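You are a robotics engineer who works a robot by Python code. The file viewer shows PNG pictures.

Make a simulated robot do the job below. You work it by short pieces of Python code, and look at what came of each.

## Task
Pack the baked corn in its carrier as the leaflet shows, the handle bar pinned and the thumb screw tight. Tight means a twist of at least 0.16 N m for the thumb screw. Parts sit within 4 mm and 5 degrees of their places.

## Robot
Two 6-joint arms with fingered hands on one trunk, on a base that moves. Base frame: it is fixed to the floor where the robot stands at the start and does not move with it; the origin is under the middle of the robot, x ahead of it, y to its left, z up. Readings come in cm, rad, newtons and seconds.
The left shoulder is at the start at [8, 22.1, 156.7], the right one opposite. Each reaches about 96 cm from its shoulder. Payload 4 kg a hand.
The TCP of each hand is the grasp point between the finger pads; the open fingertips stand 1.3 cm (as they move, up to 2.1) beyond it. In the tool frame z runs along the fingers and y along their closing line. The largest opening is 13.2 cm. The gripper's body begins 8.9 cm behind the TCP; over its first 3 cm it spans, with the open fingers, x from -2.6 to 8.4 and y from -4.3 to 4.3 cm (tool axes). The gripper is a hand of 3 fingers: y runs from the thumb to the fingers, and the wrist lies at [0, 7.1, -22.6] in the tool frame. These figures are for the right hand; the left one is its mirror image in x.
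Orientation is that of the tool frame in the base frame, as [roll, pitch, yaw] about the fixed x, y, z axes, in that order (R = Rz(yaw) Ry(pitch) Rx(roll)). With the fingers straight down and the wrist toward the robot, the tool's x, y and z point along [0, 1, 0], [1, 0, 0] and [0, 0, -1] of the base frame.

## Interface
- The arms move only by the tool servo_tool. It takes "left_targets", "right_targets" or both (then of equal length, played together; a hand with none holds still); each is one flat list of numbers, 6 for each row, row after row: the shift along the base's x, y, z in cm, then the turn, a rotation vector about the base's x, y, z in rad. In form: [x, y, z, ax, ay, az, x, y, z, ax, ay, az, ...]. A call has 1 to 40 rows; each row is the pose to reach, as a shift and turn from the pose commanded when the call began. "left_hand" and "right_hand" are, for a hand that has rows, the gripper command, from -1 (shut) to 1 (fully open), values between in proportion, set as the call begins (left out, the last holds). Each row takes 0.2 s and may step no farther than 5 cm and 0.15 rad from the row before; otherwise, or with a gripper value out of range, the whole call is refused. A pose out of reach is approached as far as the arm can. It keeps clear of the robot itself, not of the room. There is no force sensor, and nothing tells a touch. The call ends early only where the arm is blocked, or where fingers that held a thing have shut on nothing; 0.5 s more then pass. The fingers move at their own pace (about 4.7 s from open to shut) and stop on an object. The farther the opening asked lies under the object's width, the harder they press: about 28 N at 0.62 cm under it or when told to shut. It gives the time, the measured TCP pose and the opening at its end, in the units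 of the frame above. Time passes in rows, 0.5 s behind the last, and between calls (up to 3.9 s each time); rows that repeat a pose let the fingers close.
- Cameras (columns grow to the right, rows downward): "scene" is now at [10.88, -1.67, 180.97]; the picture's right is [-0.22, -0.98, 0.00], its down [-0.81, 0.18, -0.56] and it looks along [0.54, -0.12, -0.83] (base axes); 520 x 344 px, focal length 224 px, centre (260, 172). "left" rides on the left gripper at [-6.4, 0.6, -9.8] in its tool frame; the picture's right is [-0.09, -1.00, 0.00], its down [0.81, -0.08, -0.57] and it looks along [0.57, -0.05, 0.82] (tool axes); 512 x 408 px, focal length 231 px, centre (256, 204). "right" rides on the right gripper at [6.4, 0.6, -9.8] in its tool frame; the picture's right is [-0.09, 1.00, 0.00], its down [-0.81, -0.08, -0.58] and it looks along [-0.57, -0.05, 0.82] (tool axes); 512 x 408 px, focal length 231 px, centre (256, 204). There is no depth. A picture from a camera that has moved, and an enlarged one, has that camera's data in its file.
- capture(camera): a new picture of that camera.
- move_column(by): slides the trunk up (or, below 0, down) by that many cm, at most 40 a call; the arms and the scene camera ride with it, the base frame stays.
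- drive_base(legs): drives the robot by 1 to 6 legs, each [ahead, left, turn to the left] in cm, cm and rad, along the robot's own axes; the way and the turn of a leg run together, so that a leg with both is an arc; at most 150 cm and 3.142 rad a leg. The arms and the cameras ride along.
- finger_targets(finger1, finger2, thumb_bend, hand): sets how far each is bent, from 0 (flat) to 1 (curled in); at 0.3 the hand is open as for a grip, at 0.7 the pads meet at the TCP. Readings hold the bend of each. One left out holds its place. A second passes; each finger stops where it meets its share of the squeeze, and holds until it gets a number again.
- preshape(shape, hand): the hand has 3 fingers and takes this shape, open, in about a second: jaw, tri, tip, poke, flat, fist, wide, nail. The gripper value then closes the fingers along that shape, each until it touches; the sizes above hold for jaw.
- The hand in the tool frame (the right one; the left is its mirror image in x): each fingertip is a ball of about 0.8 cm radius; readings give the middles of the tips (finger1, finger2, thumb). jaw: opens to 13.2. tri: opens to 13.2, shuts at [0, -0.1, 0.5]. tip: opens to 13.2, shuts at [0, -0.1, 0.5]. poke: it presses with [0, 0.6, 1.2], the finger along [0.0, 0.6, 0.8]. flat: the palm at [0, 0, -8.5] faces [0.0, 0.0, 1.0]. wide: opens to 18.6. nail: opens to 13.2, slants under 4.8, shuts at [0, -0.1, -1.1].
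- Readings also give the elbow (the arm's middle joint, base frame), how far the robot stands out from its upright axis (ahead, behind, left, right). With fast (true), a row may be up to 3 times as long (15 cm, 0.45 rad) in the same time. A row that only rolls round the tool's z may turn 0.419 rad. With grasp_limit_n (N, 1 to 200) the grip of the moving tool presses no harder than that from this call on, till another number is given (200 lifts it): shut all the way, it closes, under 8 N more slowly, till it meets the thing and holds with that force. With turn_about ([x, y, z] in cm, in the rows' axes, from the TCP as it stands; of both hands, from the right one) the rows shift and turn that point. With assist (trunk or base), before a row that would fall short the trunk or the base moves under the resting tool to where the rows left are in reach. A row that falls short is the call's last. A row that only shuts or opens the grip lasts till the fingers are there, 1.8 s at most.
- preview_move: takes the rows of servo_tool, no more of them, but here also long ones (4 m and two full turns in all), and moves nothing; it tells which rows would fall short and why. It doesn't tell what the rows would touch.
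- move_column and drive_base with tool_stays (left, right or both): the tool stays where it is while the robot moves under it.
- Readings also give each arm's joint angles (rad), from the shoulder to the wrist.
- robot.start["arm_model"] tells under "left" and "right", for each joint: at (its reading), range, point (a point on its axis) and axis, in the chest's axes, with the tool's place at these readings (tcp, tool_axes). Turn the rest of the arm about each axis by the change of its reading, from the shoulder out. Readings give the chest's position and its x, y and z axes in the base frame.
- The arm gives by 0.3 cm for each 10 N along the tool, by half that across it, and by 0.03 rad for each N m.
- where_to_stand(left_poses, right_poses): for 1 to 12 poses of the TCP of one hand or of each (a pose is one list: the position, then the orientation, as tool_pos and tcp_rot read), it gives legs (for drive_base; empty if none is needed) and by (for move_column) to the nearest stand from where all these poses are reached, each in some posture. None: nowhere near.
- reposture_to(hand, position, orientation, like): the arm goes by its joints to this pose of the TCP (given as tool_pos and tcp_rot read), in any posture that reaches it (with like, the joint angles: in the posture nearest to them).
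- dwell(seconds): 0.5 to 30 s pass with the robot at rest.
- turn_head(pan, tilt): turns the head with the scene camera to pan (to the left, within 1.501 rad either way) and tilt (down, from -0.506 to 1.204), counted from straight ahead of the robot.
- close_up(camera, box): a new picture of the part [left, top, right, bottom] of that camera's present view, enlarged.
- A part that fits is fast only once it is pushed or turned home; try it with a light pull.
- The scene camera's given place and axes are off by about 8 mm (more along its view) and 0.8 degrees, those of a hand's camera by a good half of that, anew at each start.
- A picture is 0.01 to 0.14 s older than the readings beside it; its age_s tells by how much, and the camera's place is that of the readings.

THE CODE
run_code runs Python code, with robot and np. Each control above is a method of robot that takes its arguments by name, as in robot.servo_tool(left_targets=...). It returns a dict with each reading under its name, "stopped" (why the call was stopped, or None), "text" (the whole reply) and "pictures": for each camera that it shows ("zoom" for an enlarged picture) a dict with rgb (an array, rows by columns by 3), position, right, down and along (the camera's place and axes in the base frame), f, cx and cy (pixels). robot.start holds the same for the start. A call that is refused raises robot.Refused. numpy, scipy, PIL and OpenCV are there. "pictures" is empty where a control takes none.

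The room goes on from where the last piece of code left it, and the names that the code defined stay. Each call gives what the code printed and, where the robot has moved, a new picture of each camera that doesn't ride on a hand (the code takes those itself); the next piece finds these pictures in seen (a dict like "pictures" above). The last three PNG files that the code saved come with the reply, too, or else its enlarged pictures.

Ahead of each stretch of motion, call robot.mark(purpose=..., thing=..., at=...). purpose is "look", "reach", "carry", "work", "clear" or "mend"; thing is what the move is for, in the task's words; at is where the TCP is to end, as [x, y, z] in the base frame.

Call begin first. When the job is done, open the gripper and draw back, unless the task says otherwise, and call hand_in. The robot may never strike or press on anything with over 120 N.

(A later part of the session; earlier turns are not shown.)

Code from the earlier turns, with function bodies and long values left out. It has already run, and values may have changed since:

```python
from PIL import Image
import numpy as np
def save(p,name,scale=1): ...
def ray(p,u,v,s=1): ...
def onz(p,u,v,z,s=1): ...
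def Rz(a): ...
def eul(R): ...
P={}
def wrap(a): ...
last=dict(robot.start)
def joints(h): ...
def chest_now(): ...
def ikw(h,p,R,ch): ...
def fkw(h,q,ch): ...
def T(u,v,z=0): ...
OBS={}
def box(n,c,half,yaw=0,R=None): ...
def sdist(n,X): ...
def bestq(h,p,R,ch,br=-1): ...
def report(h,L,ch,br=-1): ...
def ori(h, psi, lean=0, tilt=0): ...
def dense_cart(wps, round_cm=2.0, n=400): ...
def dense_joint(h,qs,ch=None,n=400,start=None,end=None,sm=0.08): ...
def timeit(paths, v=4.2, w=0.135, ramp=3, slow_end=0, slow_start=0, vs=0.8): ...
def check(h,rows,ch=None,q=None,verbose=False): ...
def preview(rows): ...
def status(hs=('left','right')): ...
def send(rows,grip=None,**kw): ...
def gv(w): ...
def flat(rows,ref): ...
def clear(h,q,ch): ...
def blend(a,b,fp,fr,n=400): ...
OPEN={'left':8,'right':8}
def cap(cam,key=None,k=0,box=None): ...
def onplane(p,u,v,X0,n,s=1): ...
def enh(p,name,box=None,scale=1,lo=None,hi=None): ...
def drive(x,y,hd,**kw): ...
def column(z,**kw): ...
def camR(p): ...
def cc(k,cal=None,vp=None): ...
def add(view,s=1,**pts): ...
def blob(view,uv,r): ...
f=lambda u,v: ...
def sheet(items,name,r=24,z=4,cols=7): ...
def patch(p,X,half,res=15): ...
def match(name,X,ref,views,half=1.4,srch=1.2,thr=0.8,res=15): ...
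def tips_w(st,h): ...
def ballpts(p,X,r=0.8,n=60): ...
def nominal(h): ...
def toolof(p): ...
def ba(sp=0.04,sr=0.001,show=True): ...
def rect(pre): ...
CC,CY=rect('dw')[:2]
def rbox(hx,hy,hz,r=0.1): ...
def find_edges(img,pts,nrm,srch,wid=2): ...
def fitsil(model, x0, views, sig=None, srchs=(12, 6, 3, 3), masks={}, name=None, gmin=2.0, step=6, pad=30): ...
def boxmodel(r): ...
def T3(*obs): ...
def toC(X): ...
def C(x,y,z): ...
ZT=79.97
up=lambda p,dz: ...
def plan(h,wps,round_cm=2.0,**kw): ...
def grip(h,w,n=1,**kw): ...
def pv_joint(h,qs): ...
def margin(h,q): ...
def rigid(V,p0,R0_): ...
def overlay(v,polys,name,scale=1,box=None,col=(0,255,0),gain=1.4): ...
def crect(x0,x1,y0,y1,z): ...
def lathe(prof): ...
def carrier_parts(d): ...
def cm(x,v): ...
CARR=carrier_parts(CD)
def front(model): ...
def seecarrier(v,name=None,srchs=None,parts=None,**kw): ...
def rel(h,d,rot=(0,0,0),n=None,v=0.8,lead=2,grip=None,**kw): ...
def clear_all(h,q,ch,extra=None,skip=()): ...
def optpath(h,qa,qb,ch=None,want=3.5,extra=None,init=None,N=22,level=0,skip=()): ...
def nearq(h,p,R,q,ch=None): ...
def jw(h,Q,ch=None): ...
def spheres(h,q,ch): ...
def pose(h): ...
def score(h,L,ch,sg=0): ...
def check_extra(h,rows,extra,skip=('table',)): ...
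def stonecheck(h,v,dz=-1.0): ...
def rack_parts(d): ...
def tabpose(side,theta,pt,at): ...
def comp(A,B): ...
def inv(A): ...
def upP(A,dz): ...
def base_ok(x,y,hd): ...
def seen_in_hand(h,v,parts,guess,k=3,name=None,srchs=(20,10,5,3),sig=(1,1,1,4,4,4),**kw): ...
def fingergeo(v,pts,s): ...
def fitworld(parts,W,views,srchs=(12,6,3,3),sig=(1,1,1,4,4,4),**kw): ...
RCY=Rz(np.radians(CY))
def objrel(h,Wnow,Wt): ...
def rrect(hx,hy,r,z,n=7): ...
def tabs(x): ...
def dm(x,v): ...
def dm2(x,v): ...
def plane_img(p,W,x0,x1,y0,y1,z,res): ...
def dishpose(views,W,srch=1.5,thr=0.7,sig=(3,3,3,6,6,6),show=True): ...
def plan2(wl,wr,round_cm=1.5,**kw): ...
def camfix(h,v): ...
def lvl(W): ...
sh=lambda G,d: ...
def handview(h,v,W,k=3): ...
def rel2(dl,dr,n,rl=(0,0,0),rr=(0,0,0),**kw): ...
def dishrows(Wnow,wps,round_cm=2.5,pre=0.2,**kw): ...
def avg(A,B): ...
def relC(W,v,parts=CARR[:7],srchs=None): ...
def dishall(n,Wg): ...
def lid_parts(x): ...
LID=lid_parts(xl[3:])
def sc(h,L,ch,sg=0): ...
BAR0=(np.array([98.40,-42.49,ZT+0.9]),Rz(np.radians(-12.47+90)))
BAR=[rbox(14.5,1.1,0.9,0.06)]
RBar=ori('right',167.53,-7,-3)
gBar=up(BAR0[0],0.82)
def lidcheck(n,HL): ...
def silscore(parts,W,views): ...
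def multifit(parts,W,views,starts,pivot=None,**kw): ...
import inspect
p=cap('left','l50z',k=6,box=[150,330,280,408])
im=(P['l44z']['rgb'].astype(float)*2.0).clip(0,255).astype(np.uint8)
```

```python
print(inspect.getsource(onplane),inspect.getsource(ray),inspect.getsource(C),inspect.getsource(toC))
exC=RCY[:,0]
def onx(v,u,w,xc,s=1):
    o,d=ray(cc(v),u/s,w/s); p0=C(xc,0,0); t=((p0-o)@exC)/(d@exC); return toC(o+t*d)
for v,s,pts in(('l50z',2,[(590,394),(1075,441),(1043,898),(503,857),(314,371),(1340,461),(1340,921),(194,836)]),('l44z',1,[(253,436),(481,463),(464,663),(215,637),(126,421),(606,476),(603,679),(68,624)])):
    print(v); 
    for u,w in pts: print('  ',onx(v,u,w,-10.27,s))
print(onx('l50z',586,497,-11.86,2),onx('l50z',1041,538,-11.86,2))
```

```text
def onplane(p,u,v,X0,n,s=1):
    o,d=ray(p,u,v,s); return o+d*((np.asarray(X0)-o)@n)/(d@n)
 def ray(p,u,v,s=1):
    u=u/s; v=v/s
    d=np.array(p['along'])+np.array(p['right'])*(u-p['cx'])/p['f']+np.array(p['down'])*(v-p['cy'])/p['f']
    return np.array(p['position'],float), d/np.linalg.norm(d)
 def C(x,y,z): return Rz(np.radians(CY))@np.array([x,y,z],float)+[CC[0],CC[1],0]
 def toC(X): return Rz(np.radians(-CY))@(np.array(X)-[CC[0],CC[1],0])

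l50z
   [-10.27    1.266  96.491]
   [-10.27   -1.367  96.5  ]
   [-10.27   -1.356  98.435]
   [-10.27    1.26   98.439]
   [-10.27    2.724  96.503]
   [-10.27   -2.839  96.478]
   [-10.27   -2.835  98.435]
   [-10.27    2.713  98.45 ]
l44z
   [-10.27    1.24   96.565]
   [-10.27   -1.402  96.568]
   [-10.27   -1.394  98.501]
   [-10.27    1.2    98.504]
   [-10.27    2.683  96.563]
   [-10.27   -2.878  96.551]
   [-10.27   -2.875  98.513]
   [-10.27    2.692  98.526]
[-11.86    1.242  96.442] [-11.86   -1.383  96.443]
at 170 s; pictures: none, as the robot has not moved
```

```python
box('lid',C(0,0,89.6),(10,14,0.9),CY); box('knob',C(0,0,91.8),(1.4,1.4,1.3),CY)
OPEN['left']=5.4
pL,RL=pose('left')
Robs=ori('left',152,-6,0); camT=np.array([-6.4,0.6,-9.8]); pobs=C(21,23,106.3)-Robs@camT
print(toC(pobs),Robs)
rowsL=plan('left',[(up(pL,5.2),RL),(C(6,11,98),ori('left',120,-3,0)),(pobs,Robs)],round_cm=1.5,slow_start=0)
for p,R in rowsL['left']: print(toC(p))
cap('right','r50',k=3)
W=fitworld(BAR,BAR0,['r50'],name='a.png',sig=(1,1,.05,.1,.1,2))
```

```text
[18.776 15.928 97.223] [[-0.467 -0.883 -0.049]
 [-0.878  0.469 -0.092]
 [ 0.105  0.    -0.995]]
left 12 rows; margin(j,row) (-0.27, 5, 11) clear (1.0, 'tip-knob', 0) maxstep 0.09 sing 0.94 q_end [-0.5  -0.21  1.86  0.02 -0.94  3.27]
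[ 0.192 -0.3   93.864]
[ 0.257 -0.174 96.412]
[ 1.429  2.106 97.826]
[ 2.754  4.685 97.88 ]
[ 4.08   7.264 97.929]
[ 5.447  9.802 97.972]
[ 7.573 11.573 97.902]
[10.355 12.68  97.735]
[13.162 13.763 97.564]
[15.969 14.845 97.393]
[17.84  15.567 97.28 ]
[18.776 15.928 97.223]
fit [-0.093  0.045 -0.004  0.    -0.     0.05 ] n 133 inl 0.93
 -> [ 98.307 -42.445  80.866] [ 0.   -0.   77.58]
at 170 s; pictures: a.png
```

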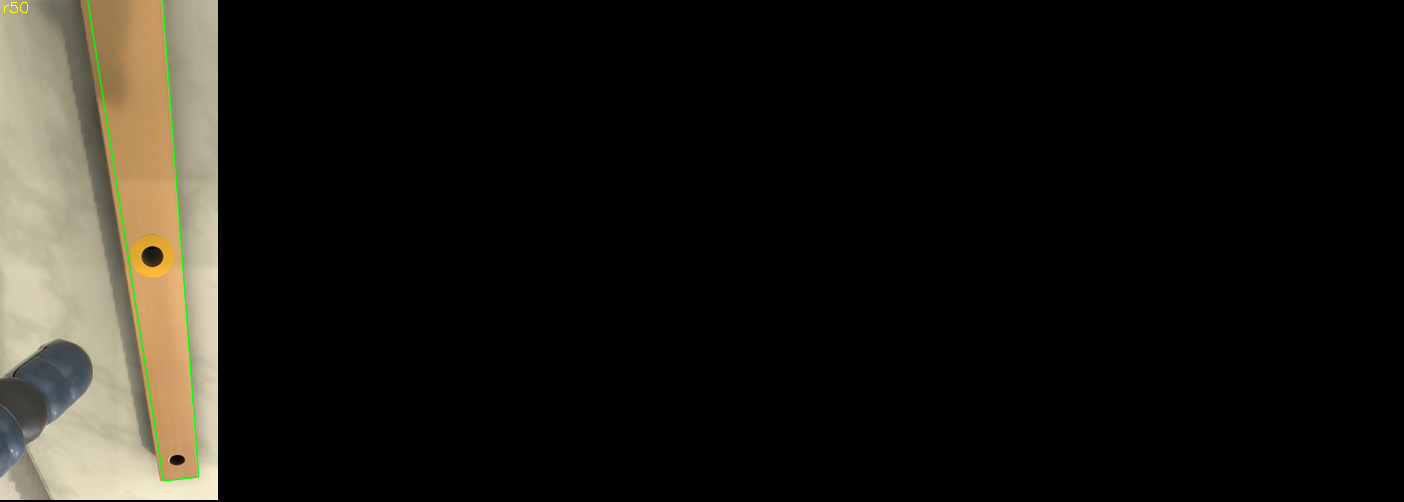

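```python
def barmodel(x,v): return [rbox(x[3],x[4],x[5],0.05)@Rz(np.radians(x[2])).T+[x[0],x[1],ZT+x[5]]]
x=fitsil(barmodel,[98.42,-42.47,77.55,14.5,1.2,0.9],['r50'],sig=[.5,.5,1,.05,.3,.02],srchs=(5,3,3),name='a.png')
print(blob('r50',(491*1.5,260*1.5),25) if False else '')
for uv in [(491,260),(516.5,466.5),(469,260),(514,260),(480,260),(502,260),(509,466.5),(524,466.5)]: print(onz(cc('r50'),uv[0]*1.5,uv[1]*1.5,ZT+1.8))
for cpos in [(30,21,106.3),(28,23,106.3),(26,24,106.3)]:
  for psi in (125,130,135,140):
    Robs=ori('left',psi,-6,0); pobs=C(*cpos)-Robs@camT; print(cpos,psi,np.degrees(np.arctan2(cpos[1],cpos[0]-11.86))+90+CY,toC(pobs),nearq('left',pobs,Robs,joints('left')))
```

```text
fit [ 98.406 -42.479  77.613  14.5     1.204   0.9  ] n 254 inl 0.98

[ 98.422 -42.506  81.77 ]
[101.116 -30.143  81.77 ]
[ 99.258 -42.795  81.77 ]
[ 97.543 -42.202  81.77 ]
[ 98.841 -42.651  81.77 ]
[ 98.003 -42.361  81.77 ]
[101.525 -30.307  81.77 ]
[100.705 -29.978  81.77 ]
(30, 21, 106.3) 125 133.2803148145706 [24.808 15.708 97.223] [-0.35  -0.011  1.664  0.457 -1.099  2.56 ]
(30, 21, 106.3) 130 133.2803148145706 [25.288 15.276 97.223] [-0.368 -0.007  1.66   0.396 -1.055  2.669]
(30, 21, 106.3) 135 133.2803148145706 [25.805 14.887 97.223] [-0.386 -0.002  1.654  0.33  -1.017  2.782]
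(30, 21, 106.3) 140 133.2803148145706 [26.354 14.545 97.223] [-0.403  0.006  1.645  0.258 -0.986  2.9  ]
(28, 23, 106.3) 125 139.04223966233883 [22.808 17.708 97.223] [-0.314 -0.078  1.735  0.474 -1.119  2.527]
(28, 23, 106.3) 130 139.04223966233883 [23.288 17.276 97.223] [-0.334 -0.075  1.732  0.415 -1.073  2.635]
(28, 23, 106.3) 135 139.04223966233883 [23.805 16.887 97.223] [-0.354 -0.07   1.727  0.35  -1.033  2.749]
(28, 23, 106.3) 140 139.04223966233883 [24.354 16.545 97.223] [-0.373 -0.063  1.72   0.279 -1.     2.867]
(26, 24, 106.3) 125 143.59590664230487 [20.808 18.708 97.223] [-0.303 -0.136  1.793  0.48  -1.124  2.516]
(26, 24, 106.3) 130 143.59590664230487 [21.288 18.276 97.223] [-0.325 -0.133  1.79   0.421 -1.077  2.625]
(26, 24, 106.3) 135 143.59590664230487 [21.805 17.887 97.223] [-0.345 -0.129  1.786  0.356 -1.036  2.74 ]
(26, 24, 106.3) 140 143.59590664230487 [22.354 17.545 97.223] [-0.365 -0.122  1.779  0.284 -1.002  2.859]
at 170 s; pictures: a.png
```

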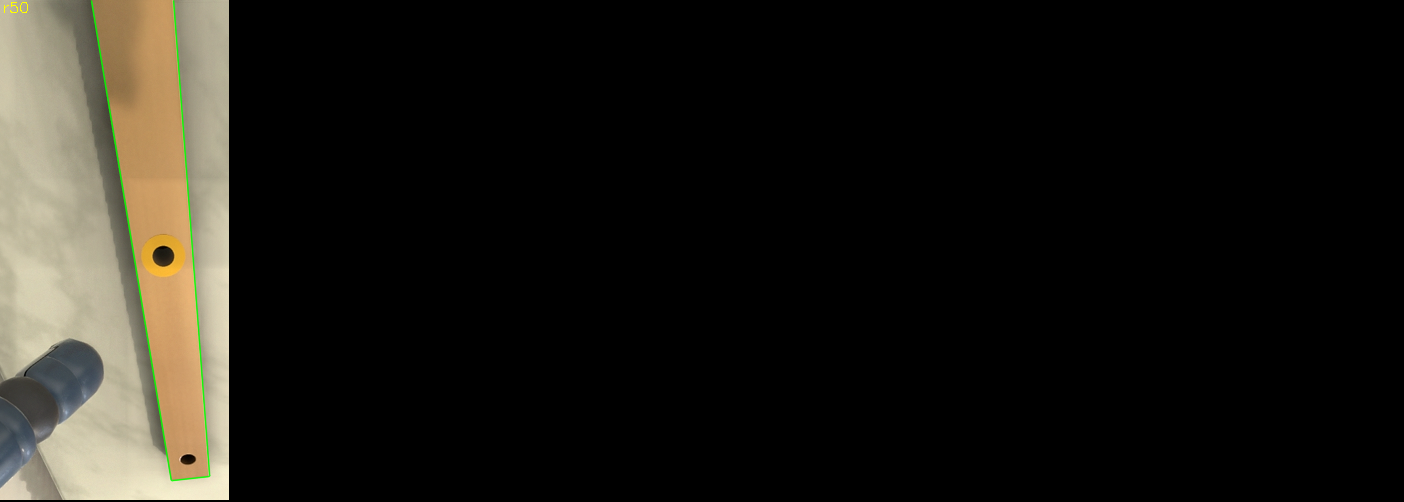

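```python
BAR=[rbox(14.5,1.2,0.9,0.05)]; BAR0=(np.array([98.41,-42.49,ZT+0.9]),Rz(np.radians(77.62)))
Robs=ori('left',138,-6,0); pobs=C(28,23,106.3)-Robs@camT
robot.mark(purpose='clear',thing='lid',at=[float(x) for x in pobs])
grip('left',5.0,1)
pL,RL=pose('left')
rowsL=plan('left',[(up(pL,5.0),RL),(C(6,10,97.8),ori('left',110,-3,0)),(pobs,Robs)],round_cm=1.5)
save(cap('left','l51',k=2),'a.png')
```

```text
left [63.61, -19.17, 92.26] [3.116, -0.011, 3.128] open 4.96 bend [0.55, 0.55, 0.55] q [-1.15 -0.16  1.68  0.29 -0.9   2.69]
t 171.4 chest [43.84, -4.07, 158.08] base [43.33, -3.53, -0.086]
[[-1.26, 3.22, 0.46], [1.19, 3.33, 0.48], [0.01, -3.3, 0.36]]
left 11 rows; margin(j,row) (0.18, 5, 10) clear (0.7, 'tip-knob', 0) maxstep 0.13 sing 0.94 q_end [-0.36 -0.07  1.72  0.31 -1.01  2.82]
at 171 s; pictures: scene, a.png
```

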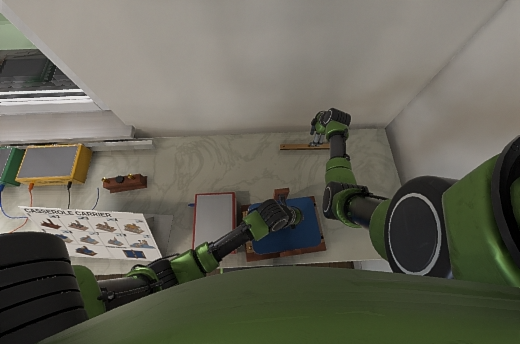

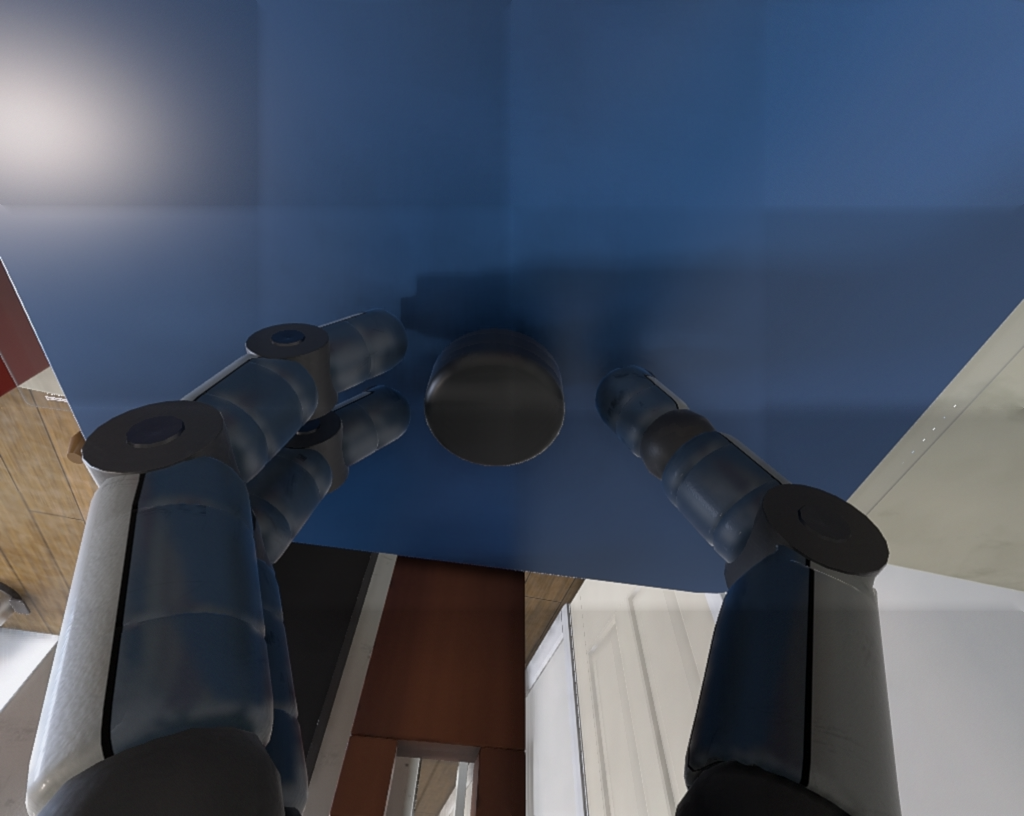

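```python
send(rowsL)
save(cap('left','l52',k=3),'a.png'); save(cap('scene','s52',k=6,box=[220,170,350,275]),'b.png',1.5)
```

```text
left err [0.088 0.051 0.036] [-0.049  0.394  0.093]
left [89.33, -4.65, 97.26] [3.138, -0.11, -2.304] open 5.01 bend [0.55, 0.55, 0.55] q [-0.37 -0.07  1.73  0.3  -1.02  2.83]
t 174.1 chest [43.9, -3.91, 158.13] base [43.33, -3.53, -0.086]
at 174 s; pictures: scene, a.png, b.png
```

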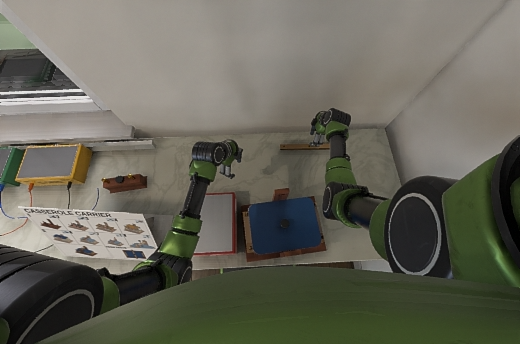

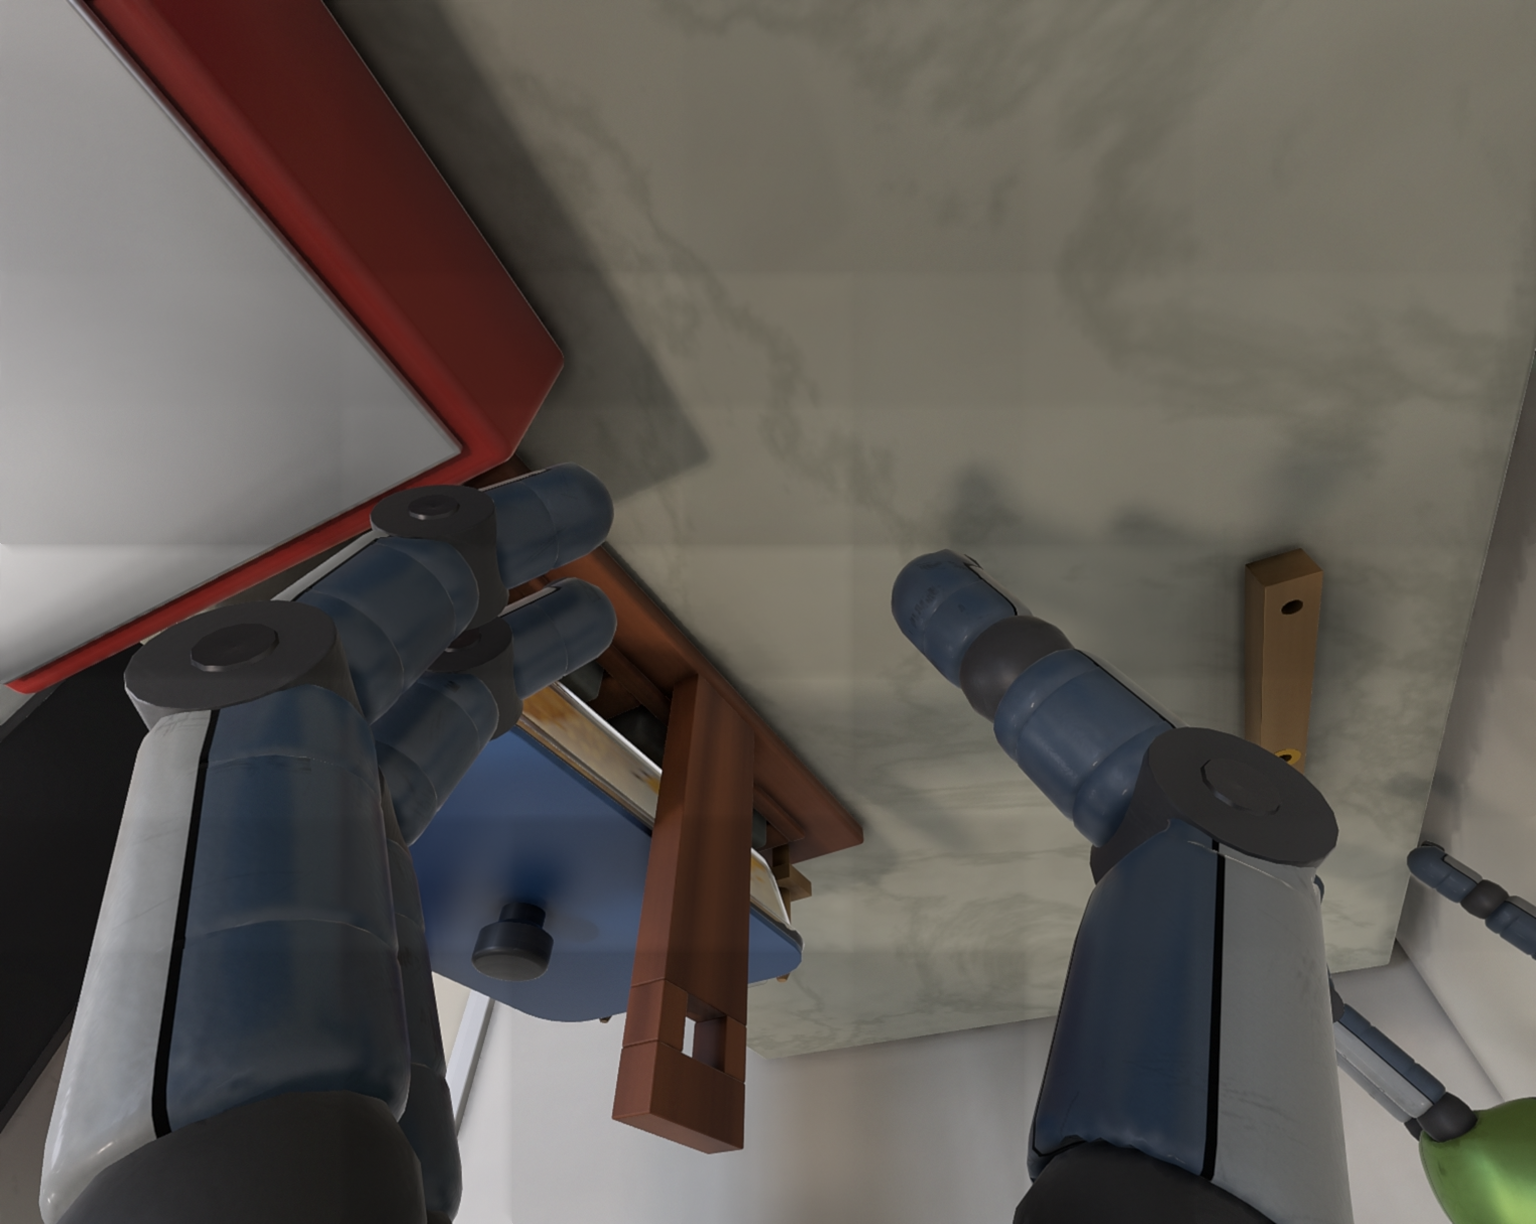

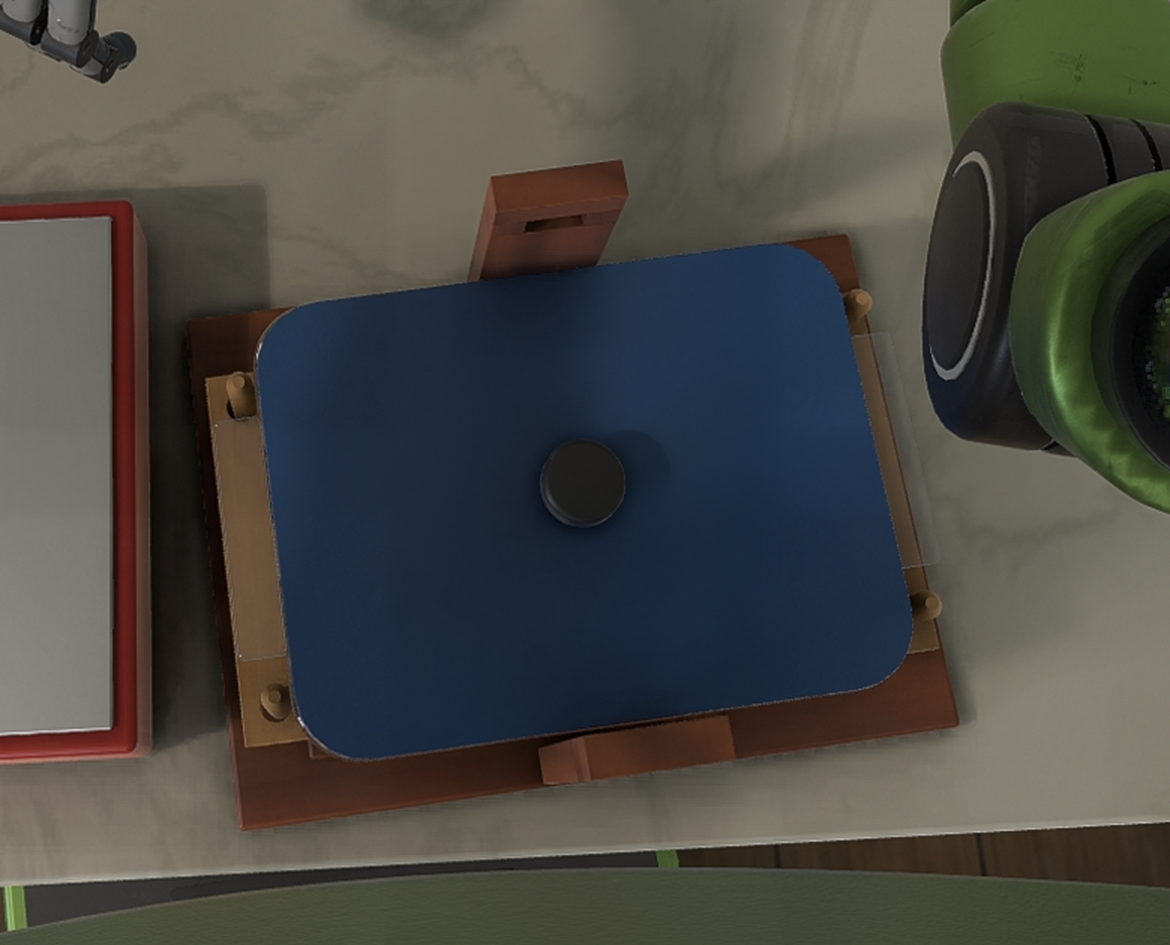

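```python
print(len(LID),[ (np.round(l.min(0),2),np.round(l.max(0),2)) for l in LID])
Wl0=(C(0.1,0.04,89.0),RCY)
Wl=fitworld(LID,Wl0,['s52'],srchs=(8,4,3),sig=(1,1,.1,.3,.3,2),name='c.png'); relC(Wl,'s52')
Wl=fitworld(LID,Wl0,['l52'],srchs=(8,4,3),sig=(.3,.3,.3,.5,.5,1)); relC(Wl,'l52')
p=cap('left','l52z',k=6,box=[140,220,290,395]); Image.fromarray((p['rgb']*1.7).clip(0,255).astype(np.uint8)).save('a.png')
p=cap('left','l52b',k=6,box=[400,170,460,215]); Image.fromarray((p['rgb']*2.0).clip(0,255).astype(np.uint8)).resize((1080,810),Image.LANCZOS).save('b.png')
```

```text
3 [(array([ -9.88, -13.48,   0.68]), array([ 9.88, 13.48,  1.04])), (array([-1.73, -1.73,  2.16]), array([1.73, 1.73, 3.99])), (array([-1.2 , -1.2 ,  1.04]), array([1.2 , 1.2 , 2.56]))]
fit [-0.189  0.087  0.274 -0.026 -0.404 -0.056] n 258 inl 0.88
 -> [ 63.387 -18.689  89.274] [ 0.016 -0.405 -5.955]
fit [-0.032 -0.002  0.047 -0.065 -0.101  0.04 ] n 310 inl 0.92
    s52 in carrier [-0.048  0.103 89.228] [ 0.07  -0.298 -0.097]
fit [ 0.249  0.13   0.14  -0.533  0.54  -0.555] n 182 inl 0.67
 -> [ 63.825 -18.645  89.14 ] [-0.588  0.479 -6.457]
fit [ 0.092  0.056  0.086  0.088 -0.075  0.132] n 384 inl 0.57
    l52 in carrier [ 0.259  0.144 89.054] [-0.684  0.544 -0.69 ]
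at 174 s; pictures: c.png, a.png, b.png
```

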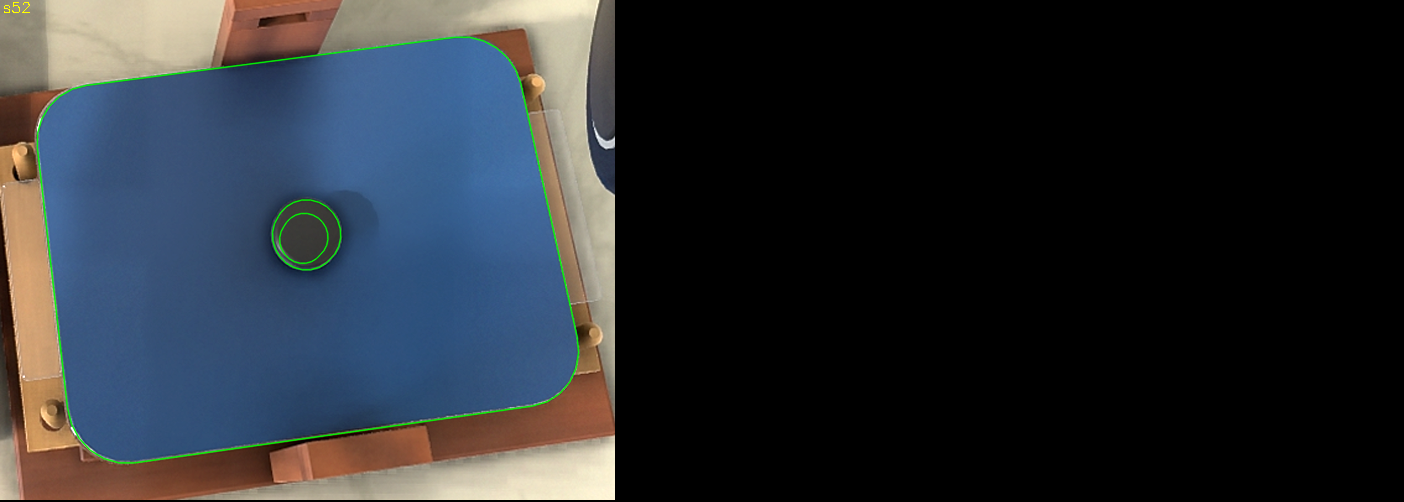

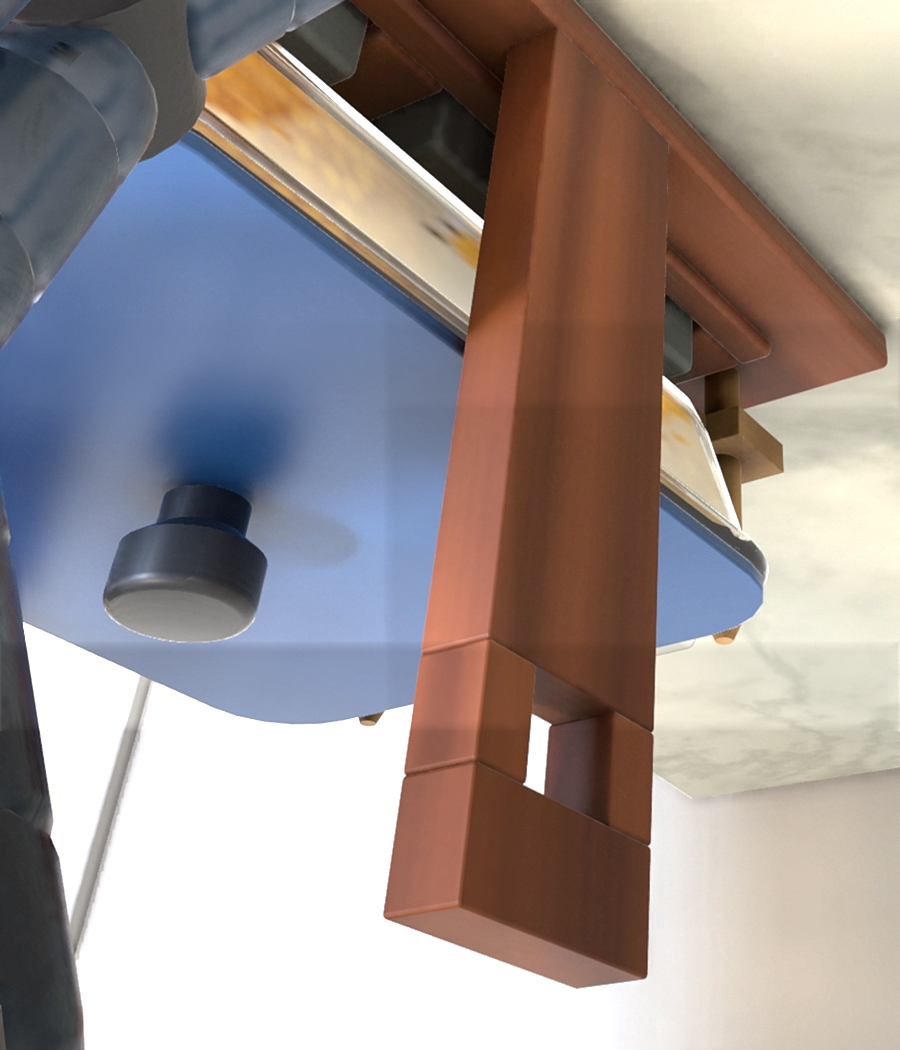

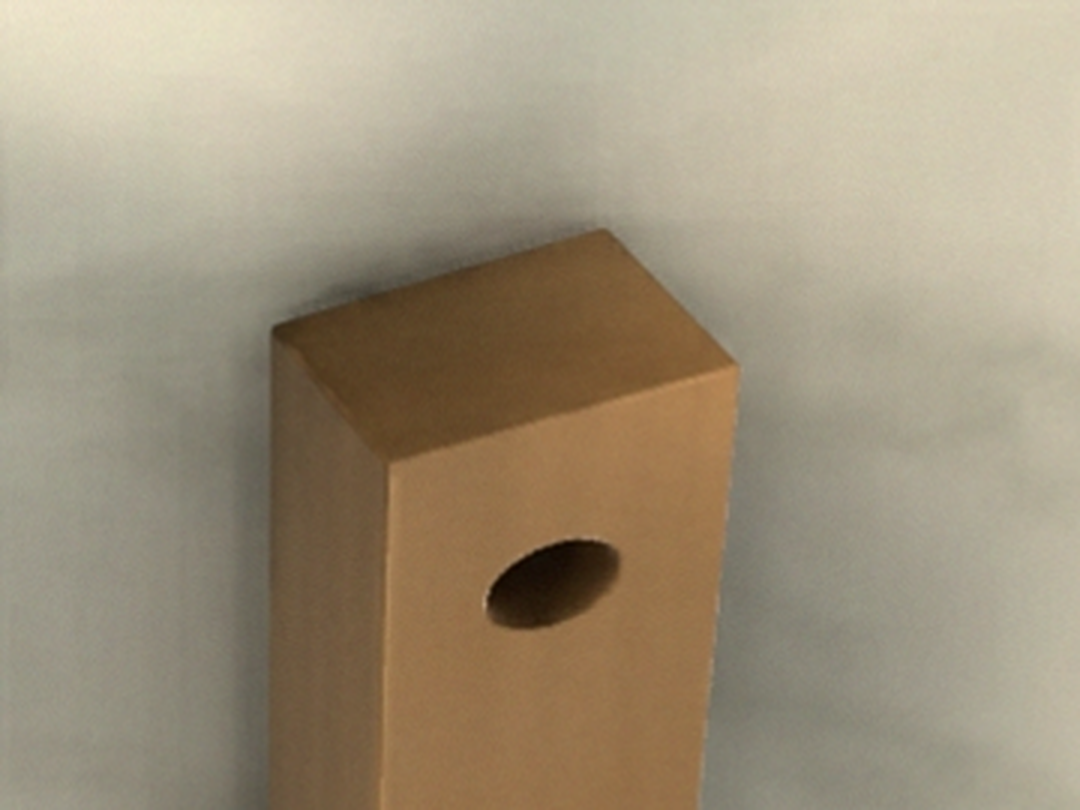

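```python
c_=cc('l52b'); a=onz(c_,271/3,329/3,ZT); b=onz(c_,607/3,227/3,ZT); n_=BAR0[1][:,0]
print(a,b,np.linalg.norm(a-b),onplane(c_,389/3,464/3,(a+b)/2,n_),onplane(c_,742/3,362/3,(a+b)/2,n_),((a+b)/2-BAR0[0])@BAR0[1])
for u,w in [(536,667),(612,711),(608,826),(524,784),(490,637),(654,732),(651,846),(475,760),(461,906),(647,979)]: print(onx('l52z',u,w,11.86))
print(last['right_fingertips'],pose('right'))
RIn=ori('right',CY-90,-7,-3)
gBar=np.array([98.41,-42.49,ZT+1.62]); RBar=ori('right',167.62,-7,-3)
for t_ in ([1.2,2,0.5],[-1.2,2,0.5],[0,-2,0.35]): print(BAR0[1].T@(gBar+RBar@t_-BAR0[0]))
report('right',[('g',gBar,RBar),('g0',gBar,ori('right',167.62,-3,0)),('g00',gBar,ori('right',167.62,0,0)),('g5',gBar,ori('right',167.62,-5,0)),('pre',C(27.5,0,98.2),RIn),('in',C(14.3,0,98.2),RIn)],chest_now())
```

```text
[100.385 -28.167  79.97 ] [102.722 -28.642  79.97 ] 2.3849587134261183 [100.407 -28.153  81.703] [102.75  -28.667  81.683] [14.432 -0.05  -0.9  ]
[11.86   1.325 96.638]
[11.86  -1.252 96.628]
[11.86  -1.302 98.554]
[11.86   1.375 98.554]
[11.86   2.764 96.59 ]
[11.86  -2.802 96.562]
[11.86  -2.805 98.53 ]
[11.86   2.795 98.561]
[ 11.86    2.733 100.593]
[ 11.86   -2.792 100.581]
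[[1.25, 2.8, 0.51], [-1.23, 2.79, 0.47], [-0.04, -2.97, 0.44]] (array([ 98.367, -42.668,  89.588]), array([[-0.214, -0.976, -0.03 ],
       [-0.969,  0.209,  0.132],
       [-0.123,  0.057, -0.991]]))
[-1.143  2.023  0.182]
[1.239 2.023 0.475]
[ 0.055 -1.979  0.269]
  right g (array([ 0.3 ,  0.41,  0.61,  0.49, -0.44,  2.63]), np.float64(0.38), (4.1, 'finger-backwall'))
  right g0 (array([ 0.27,  0.35,  0.71,  0.36, -0.39,  2.74]), np.float64(0.27), (4.3, 'finger-backwall'))
  right g00 (array([ 0.25,  0.34,  0.72,  0.21, -0.37,  2.86]), np.float64(0.14), (4.3, 'finger-backwall'))
  right g5 (array([ 0.29,  0.36,  0.69,  0.45, -0.4 ,  2.66]), np.float64(0.35), (4.3, 'finger-backwall'))
  right pre (array([-0.06,  0.14,  1.53,  0.66, -1.7 ,  1.76]), np.float64(0.31), (11.3, 'cam-backwall'))
  right in (array([-0.09, -0.21,  1.9 ,  0.66, -1.69,  1.8 ]), np.float64(0.26), (0.3, 'tip-postB'))
at 174 s; pictures: none, as the robot has not moved
```

```python
gBar=np.array([98.41,-42.49,ZT+1.66]); RBar=ori('right',167.62,-6,-3)
robot.mark(purpose='reach',thing='handle bar',at=[float(x) for x in gBar])
rows=plan('right',[(gBar,RBar)],slow_end=1.0,vs=0.9)
send(rows)
H_,W_=seen_in_hand('right','r53',BAR,comp(inv(pose('right')),BAR0),name='a.png',srchs=(8,5,3),sig=(.5,.5,.3,.2,.2,1))
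print(H_[0],np.degrees(eul(H_[1]))); save(P['r53'],'b.png',0.7)
```

```text
right 6 rows; margin(j,row) (0.16, 5, 0) clear (4.0, 'finger-backwall', 0) maxstep 0.12 sing 0.44 q_end [ 0.3   0.41  0.63  0.44 -0.44  2.67]
right err [-0.154 -0.078  0.021] [-0.34  -0.194  0.042]
right [98.31, -42.6, 81.64] [3.094, 0.099, -1.786] open 4.07 bend [0.58, 0.58, 0.58] q [ 0.3   0.38  0.68  0.42 -0.46  2.69]
t 175.7 chest [43.91, -3.93, 158.13] base [43.33, -3.53, -0.086]
fit [-0.182 -0.075 -0.028 -0.133  0.032 -0.018] n 325 inl 0.94
[ 0.083 -0.011  0.805] [ 177.243   -5.836 -179.633]
at 176 s; pictures: scene, a.png, b.png
```

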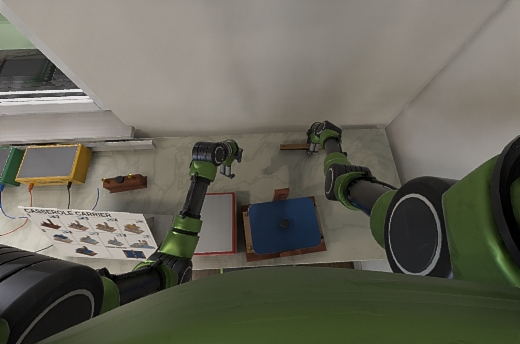

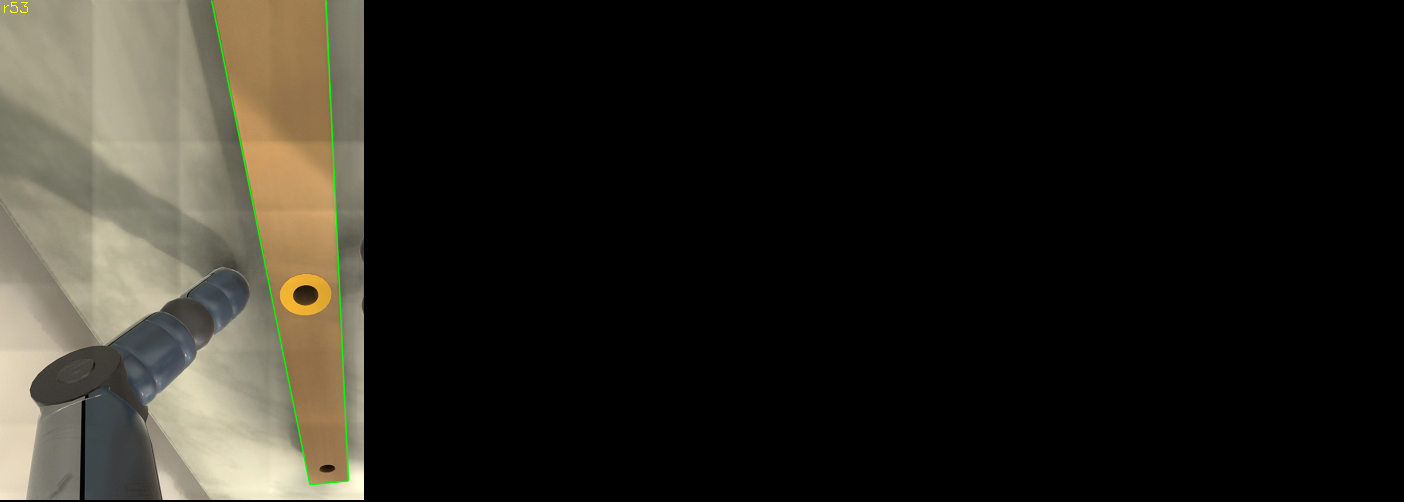

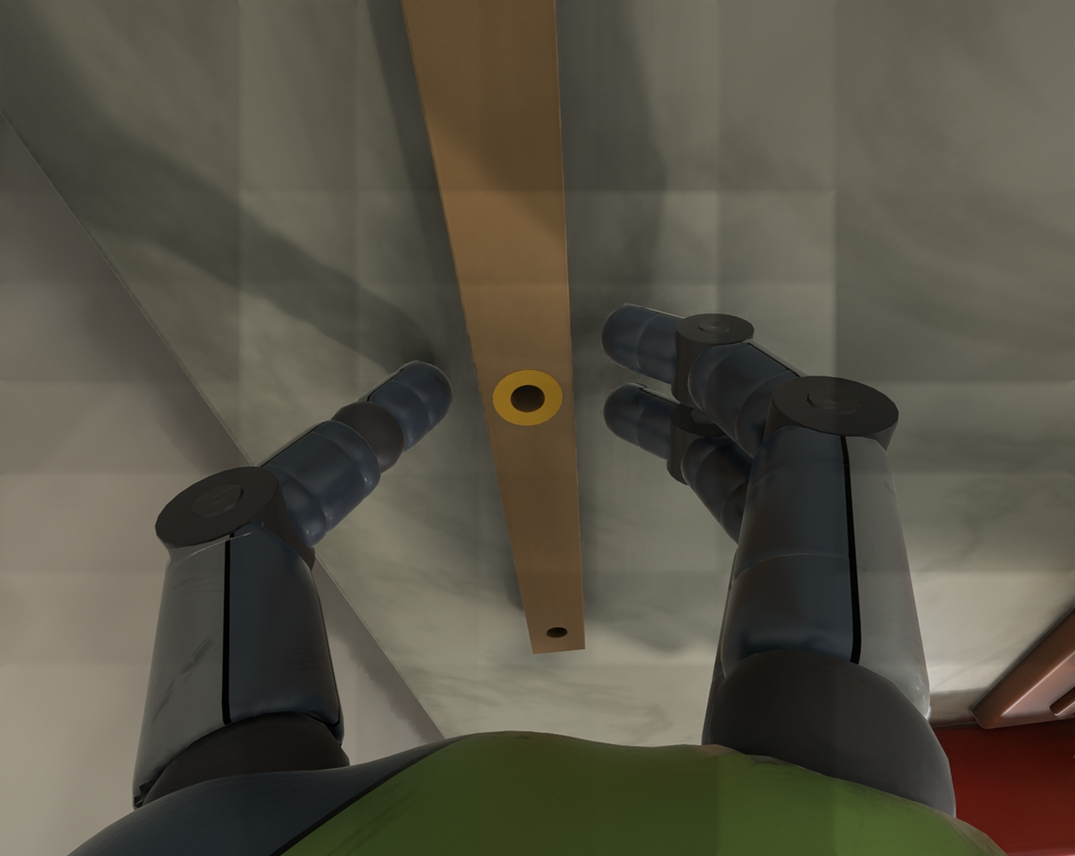

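```python
grip('right',0,1)
HB,W_=seen_in_hand('right','r54',BAR,H_,name='a.png',srchs=(14,7,4,3),sig=(.5,.5,.3,3,1,2))
print(HB[0],np.degrees(eul(HB[1]))); save(P['r54'],'b.png',0.7)
p=cap('left','l54b',k=6,box=[400,170,460,215]); Image.fromarray((p['rgb']*2.0).clip(0,255).astype(np.uint8)).resize((1080,810),Image.LANCZOS).save('c.png')
```

```text
right [98.35, -42.51, 81.65] [3.094, 0.099, -1.786] open 2.22 bend [0.65, 0.65, 0.64] q [ 0.3   0.38  0.68  0.42 -0.46  2.69]
t 177.4 chest [43.92, -3.93, 158.13] base [43.33, -3.53, -0.086]
[[1.25, 1.75, 0.53], [-1.26, 1.73, 0.51], [-0.02, -1.73, 0.25]]
fit [-0.037  0.022  0.13  -0.067 -0.511 -0.237] n 323 inl 0.97
[0.057 0.036 0.68 ] [ 176.706   -5.778 -179.396]
at 177 s; pictures: scene, a.png, b.png, c.png
```

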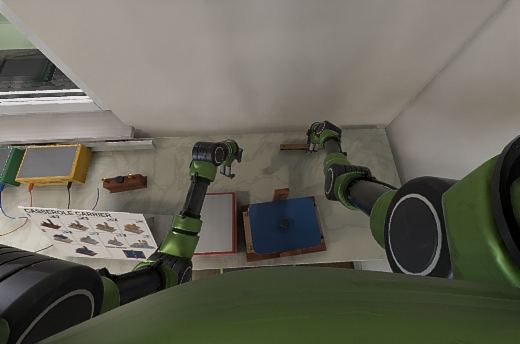

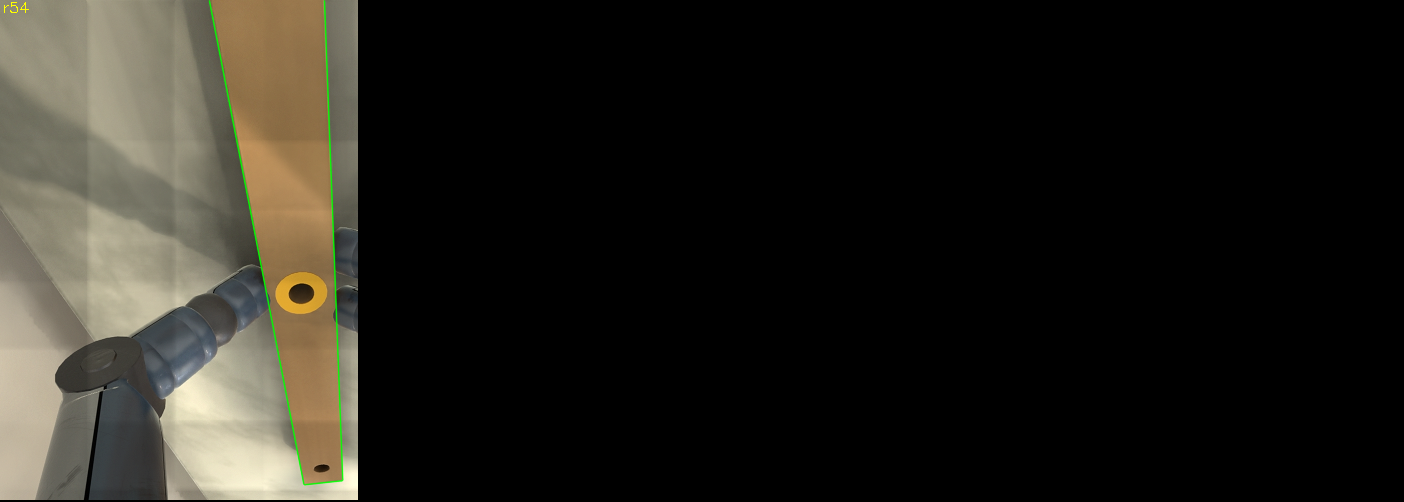

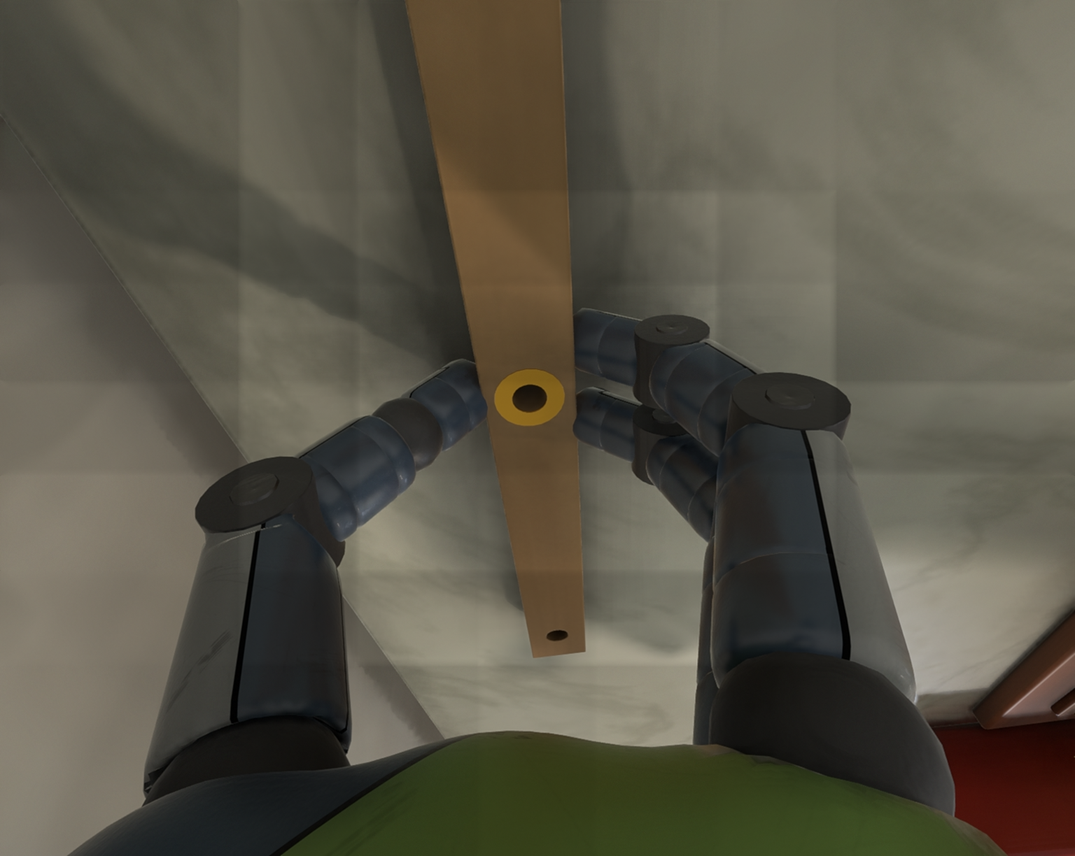

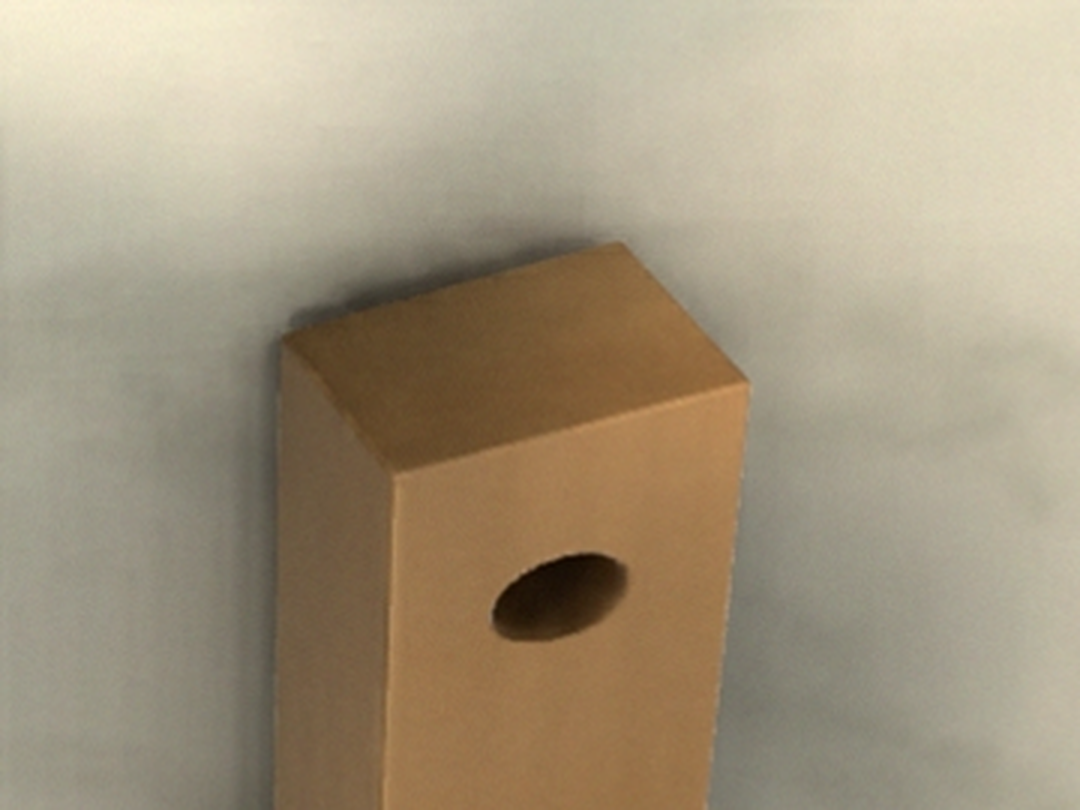

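```python
RB_=Rz(np.radians(CY+180)); ZS=97.52
def barTCP(x,y=0,z=ZS,H=None): return comp((C(x,y,z),RB_),inv(H or HB))
tg=barTCP(27.5); print(tg)
p0,R0=pose('right')
exB=np.array([np.r_[HB[0]+HB[1]@[s_,0,0],1.5] for s_ in np.linspace(-14,14,9)])
rows=plan('right',[(p0+[-0.3,0.2,3],R0),tg],round_cm=1.5,slow_end=0.5,vs=1.2,slow_start=0.3)
check_extra('right',rows['right'],exB)
SL,rL,_=spheres('left',joints('left'),chest_now())
print(min((np.linalg.norm((p+exB[:,:3]@R.T)[:,None]-SL[None],axis=-1)-rL-1.5).min() for p,R in rows['right']))
for p,R in rows['right']: print(toC(p),toC(p+R@exB[-1,:3]))
preview(rows)
```

```text
(array([ 90.845, -21.558,  98.199]), array([[ 0.99 , -0.092, -0.106],
       [-0.098, -0.994, -0.047],
       [-0.101,  0.056, -0.993]]))
right 15 rows; margin(j,row) (0.27, 5, 0) clear (4.5, 'finger-backwall', 0) maxstep 0.16 sing 0.51 q_end [-0.06  0.13  1.54  0.65 -1.68  1.75]
load (0.0, 'postB', 14)
11.929987043731005
[ 36.986 -19.879  82.947] [38.518 -5.953 82.238]
[ 36.54  -19.193  84.917] [37.364 -5.208 84.205]
[ 35.808 -17.652  86.089] [34.808 -3.678 85.372]
[ 35.09  -16.117  87.138] [32.283 -2.392 86.417]
[ 34.372 -14.582  88.186] [29.805 -1.338 87.463]
[ 33.653 -13.047  89.235] [27.405 -0.509 88.511]
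[ 32.935 -11.513  90.283] [25.111  0.108 89.56 ]
[32.216 -9.978 91.332] [22.949  0.528 90.61 ]
[31.498 -8.443 92.38 ] [20.944  0.77  91.662]
[30.779 -6.908 93.429] [19.118  0.855 92.715]
[30.061 -5.373 94.477] [17.49   0.81  93.769]
[29.343 -3.839 95.526] [16.074  0.659 94.825]
[28.624 -2.304 96.574] [14.883  0.432 95.881]
[27.96  -0.886 97.543] [13.99   0.181 96.858]
[27.511  0.074 98.199] [13.5  -0.   97.52]
every row is in reach
right fingertips at the last pose, as now bent (base frame): [[91.8, -23.4, 97.8], [89.4, -23.1, 98.0], [91.0, -19.9, 97.9]]
at 177 s; pictures: scene
```

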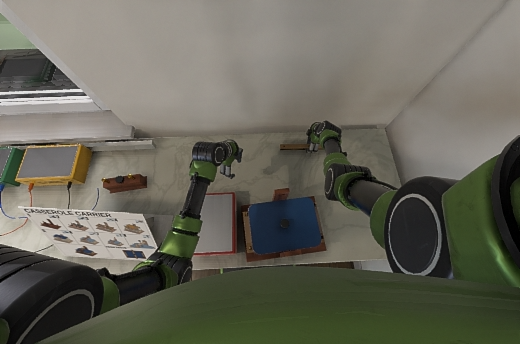

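```python
rows=plan('right',[(p0+[-0.3,0.2,3],R0),barTCP(30.5),barTCP(27.4)],round_cm=1.2,slow_end=0.8,vs=1.0,slow_start=0.3)
check_extra('right',rows['right'],exB,skip=('table','postB'))
robot.mark(purpose='carry',thing='handle bar',at=[float(x) for x in barTCP(14.4)[0]])
send(rows)
HB,WB=seen_in_hand('right','r55',BAR,HB,srchs=(14,7,4,3),sig=(.5,.5,.3,3,1,2))
print(HB[0],np.degrees(eul(HB[1])),toC(WB[0]),np.degrees(eul(RB_.T@WB[1])),toC(WB[0]+WB[1]@[14.5,0,0]))
def zoom(cam,key,boxx,name,gain=1.7,s=1):
    p=cap(cam,key,k=6,box=boxx); im=Image.fromarray((p['rgb']*gain).clip(0,255).astype(np.uint8))
    if s!=1: im=im.resize((int(im.width*s),int(im.height*s)),Image.LANCZOS)
    im.save(name); return p
zoom('left','l55z',[190,300,340,408],'a.png',s=1.5); zoom('right','r55z',[215,270,325,360],'b.png',s=2);
```

```text
right 17 rows; margin(j,row) (0.24, 5, 1) clear (4.5, 'finger-backwall', 0) maxstep 0.14 sing 0.49 q_end [-0.06  0.12  1.55  0.65 -1.68  1.75]
load (2.2, 'backwall', 10)
right err [0.032 0.009 0.166] [-0.145  0.143 -0.244]
right [90.8, -21.59, 98.33] [3.082, 0.103, -0.103] open 2.21 bend [0.65, 0.65, 0.64] q [-0.06  0.12  1.56  0.65 -1.69  1.76]
t 181.3 chest [43.72, -3.87, 157.94] base [43.33, -3.53, -0.086]
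fit [ 0.325 -0.009  0.003  1.008  0.503 -0.015] n 325 inl 0.96
[0.38  0.013 0.642] [ 175.76    -5.171 -179.425] [27.726  0.084 97.723] [-0.794 -0.765 -0.236] [13.227  0.144 97.917]
at 181 s; pictures: scene, a.png, b.png
```

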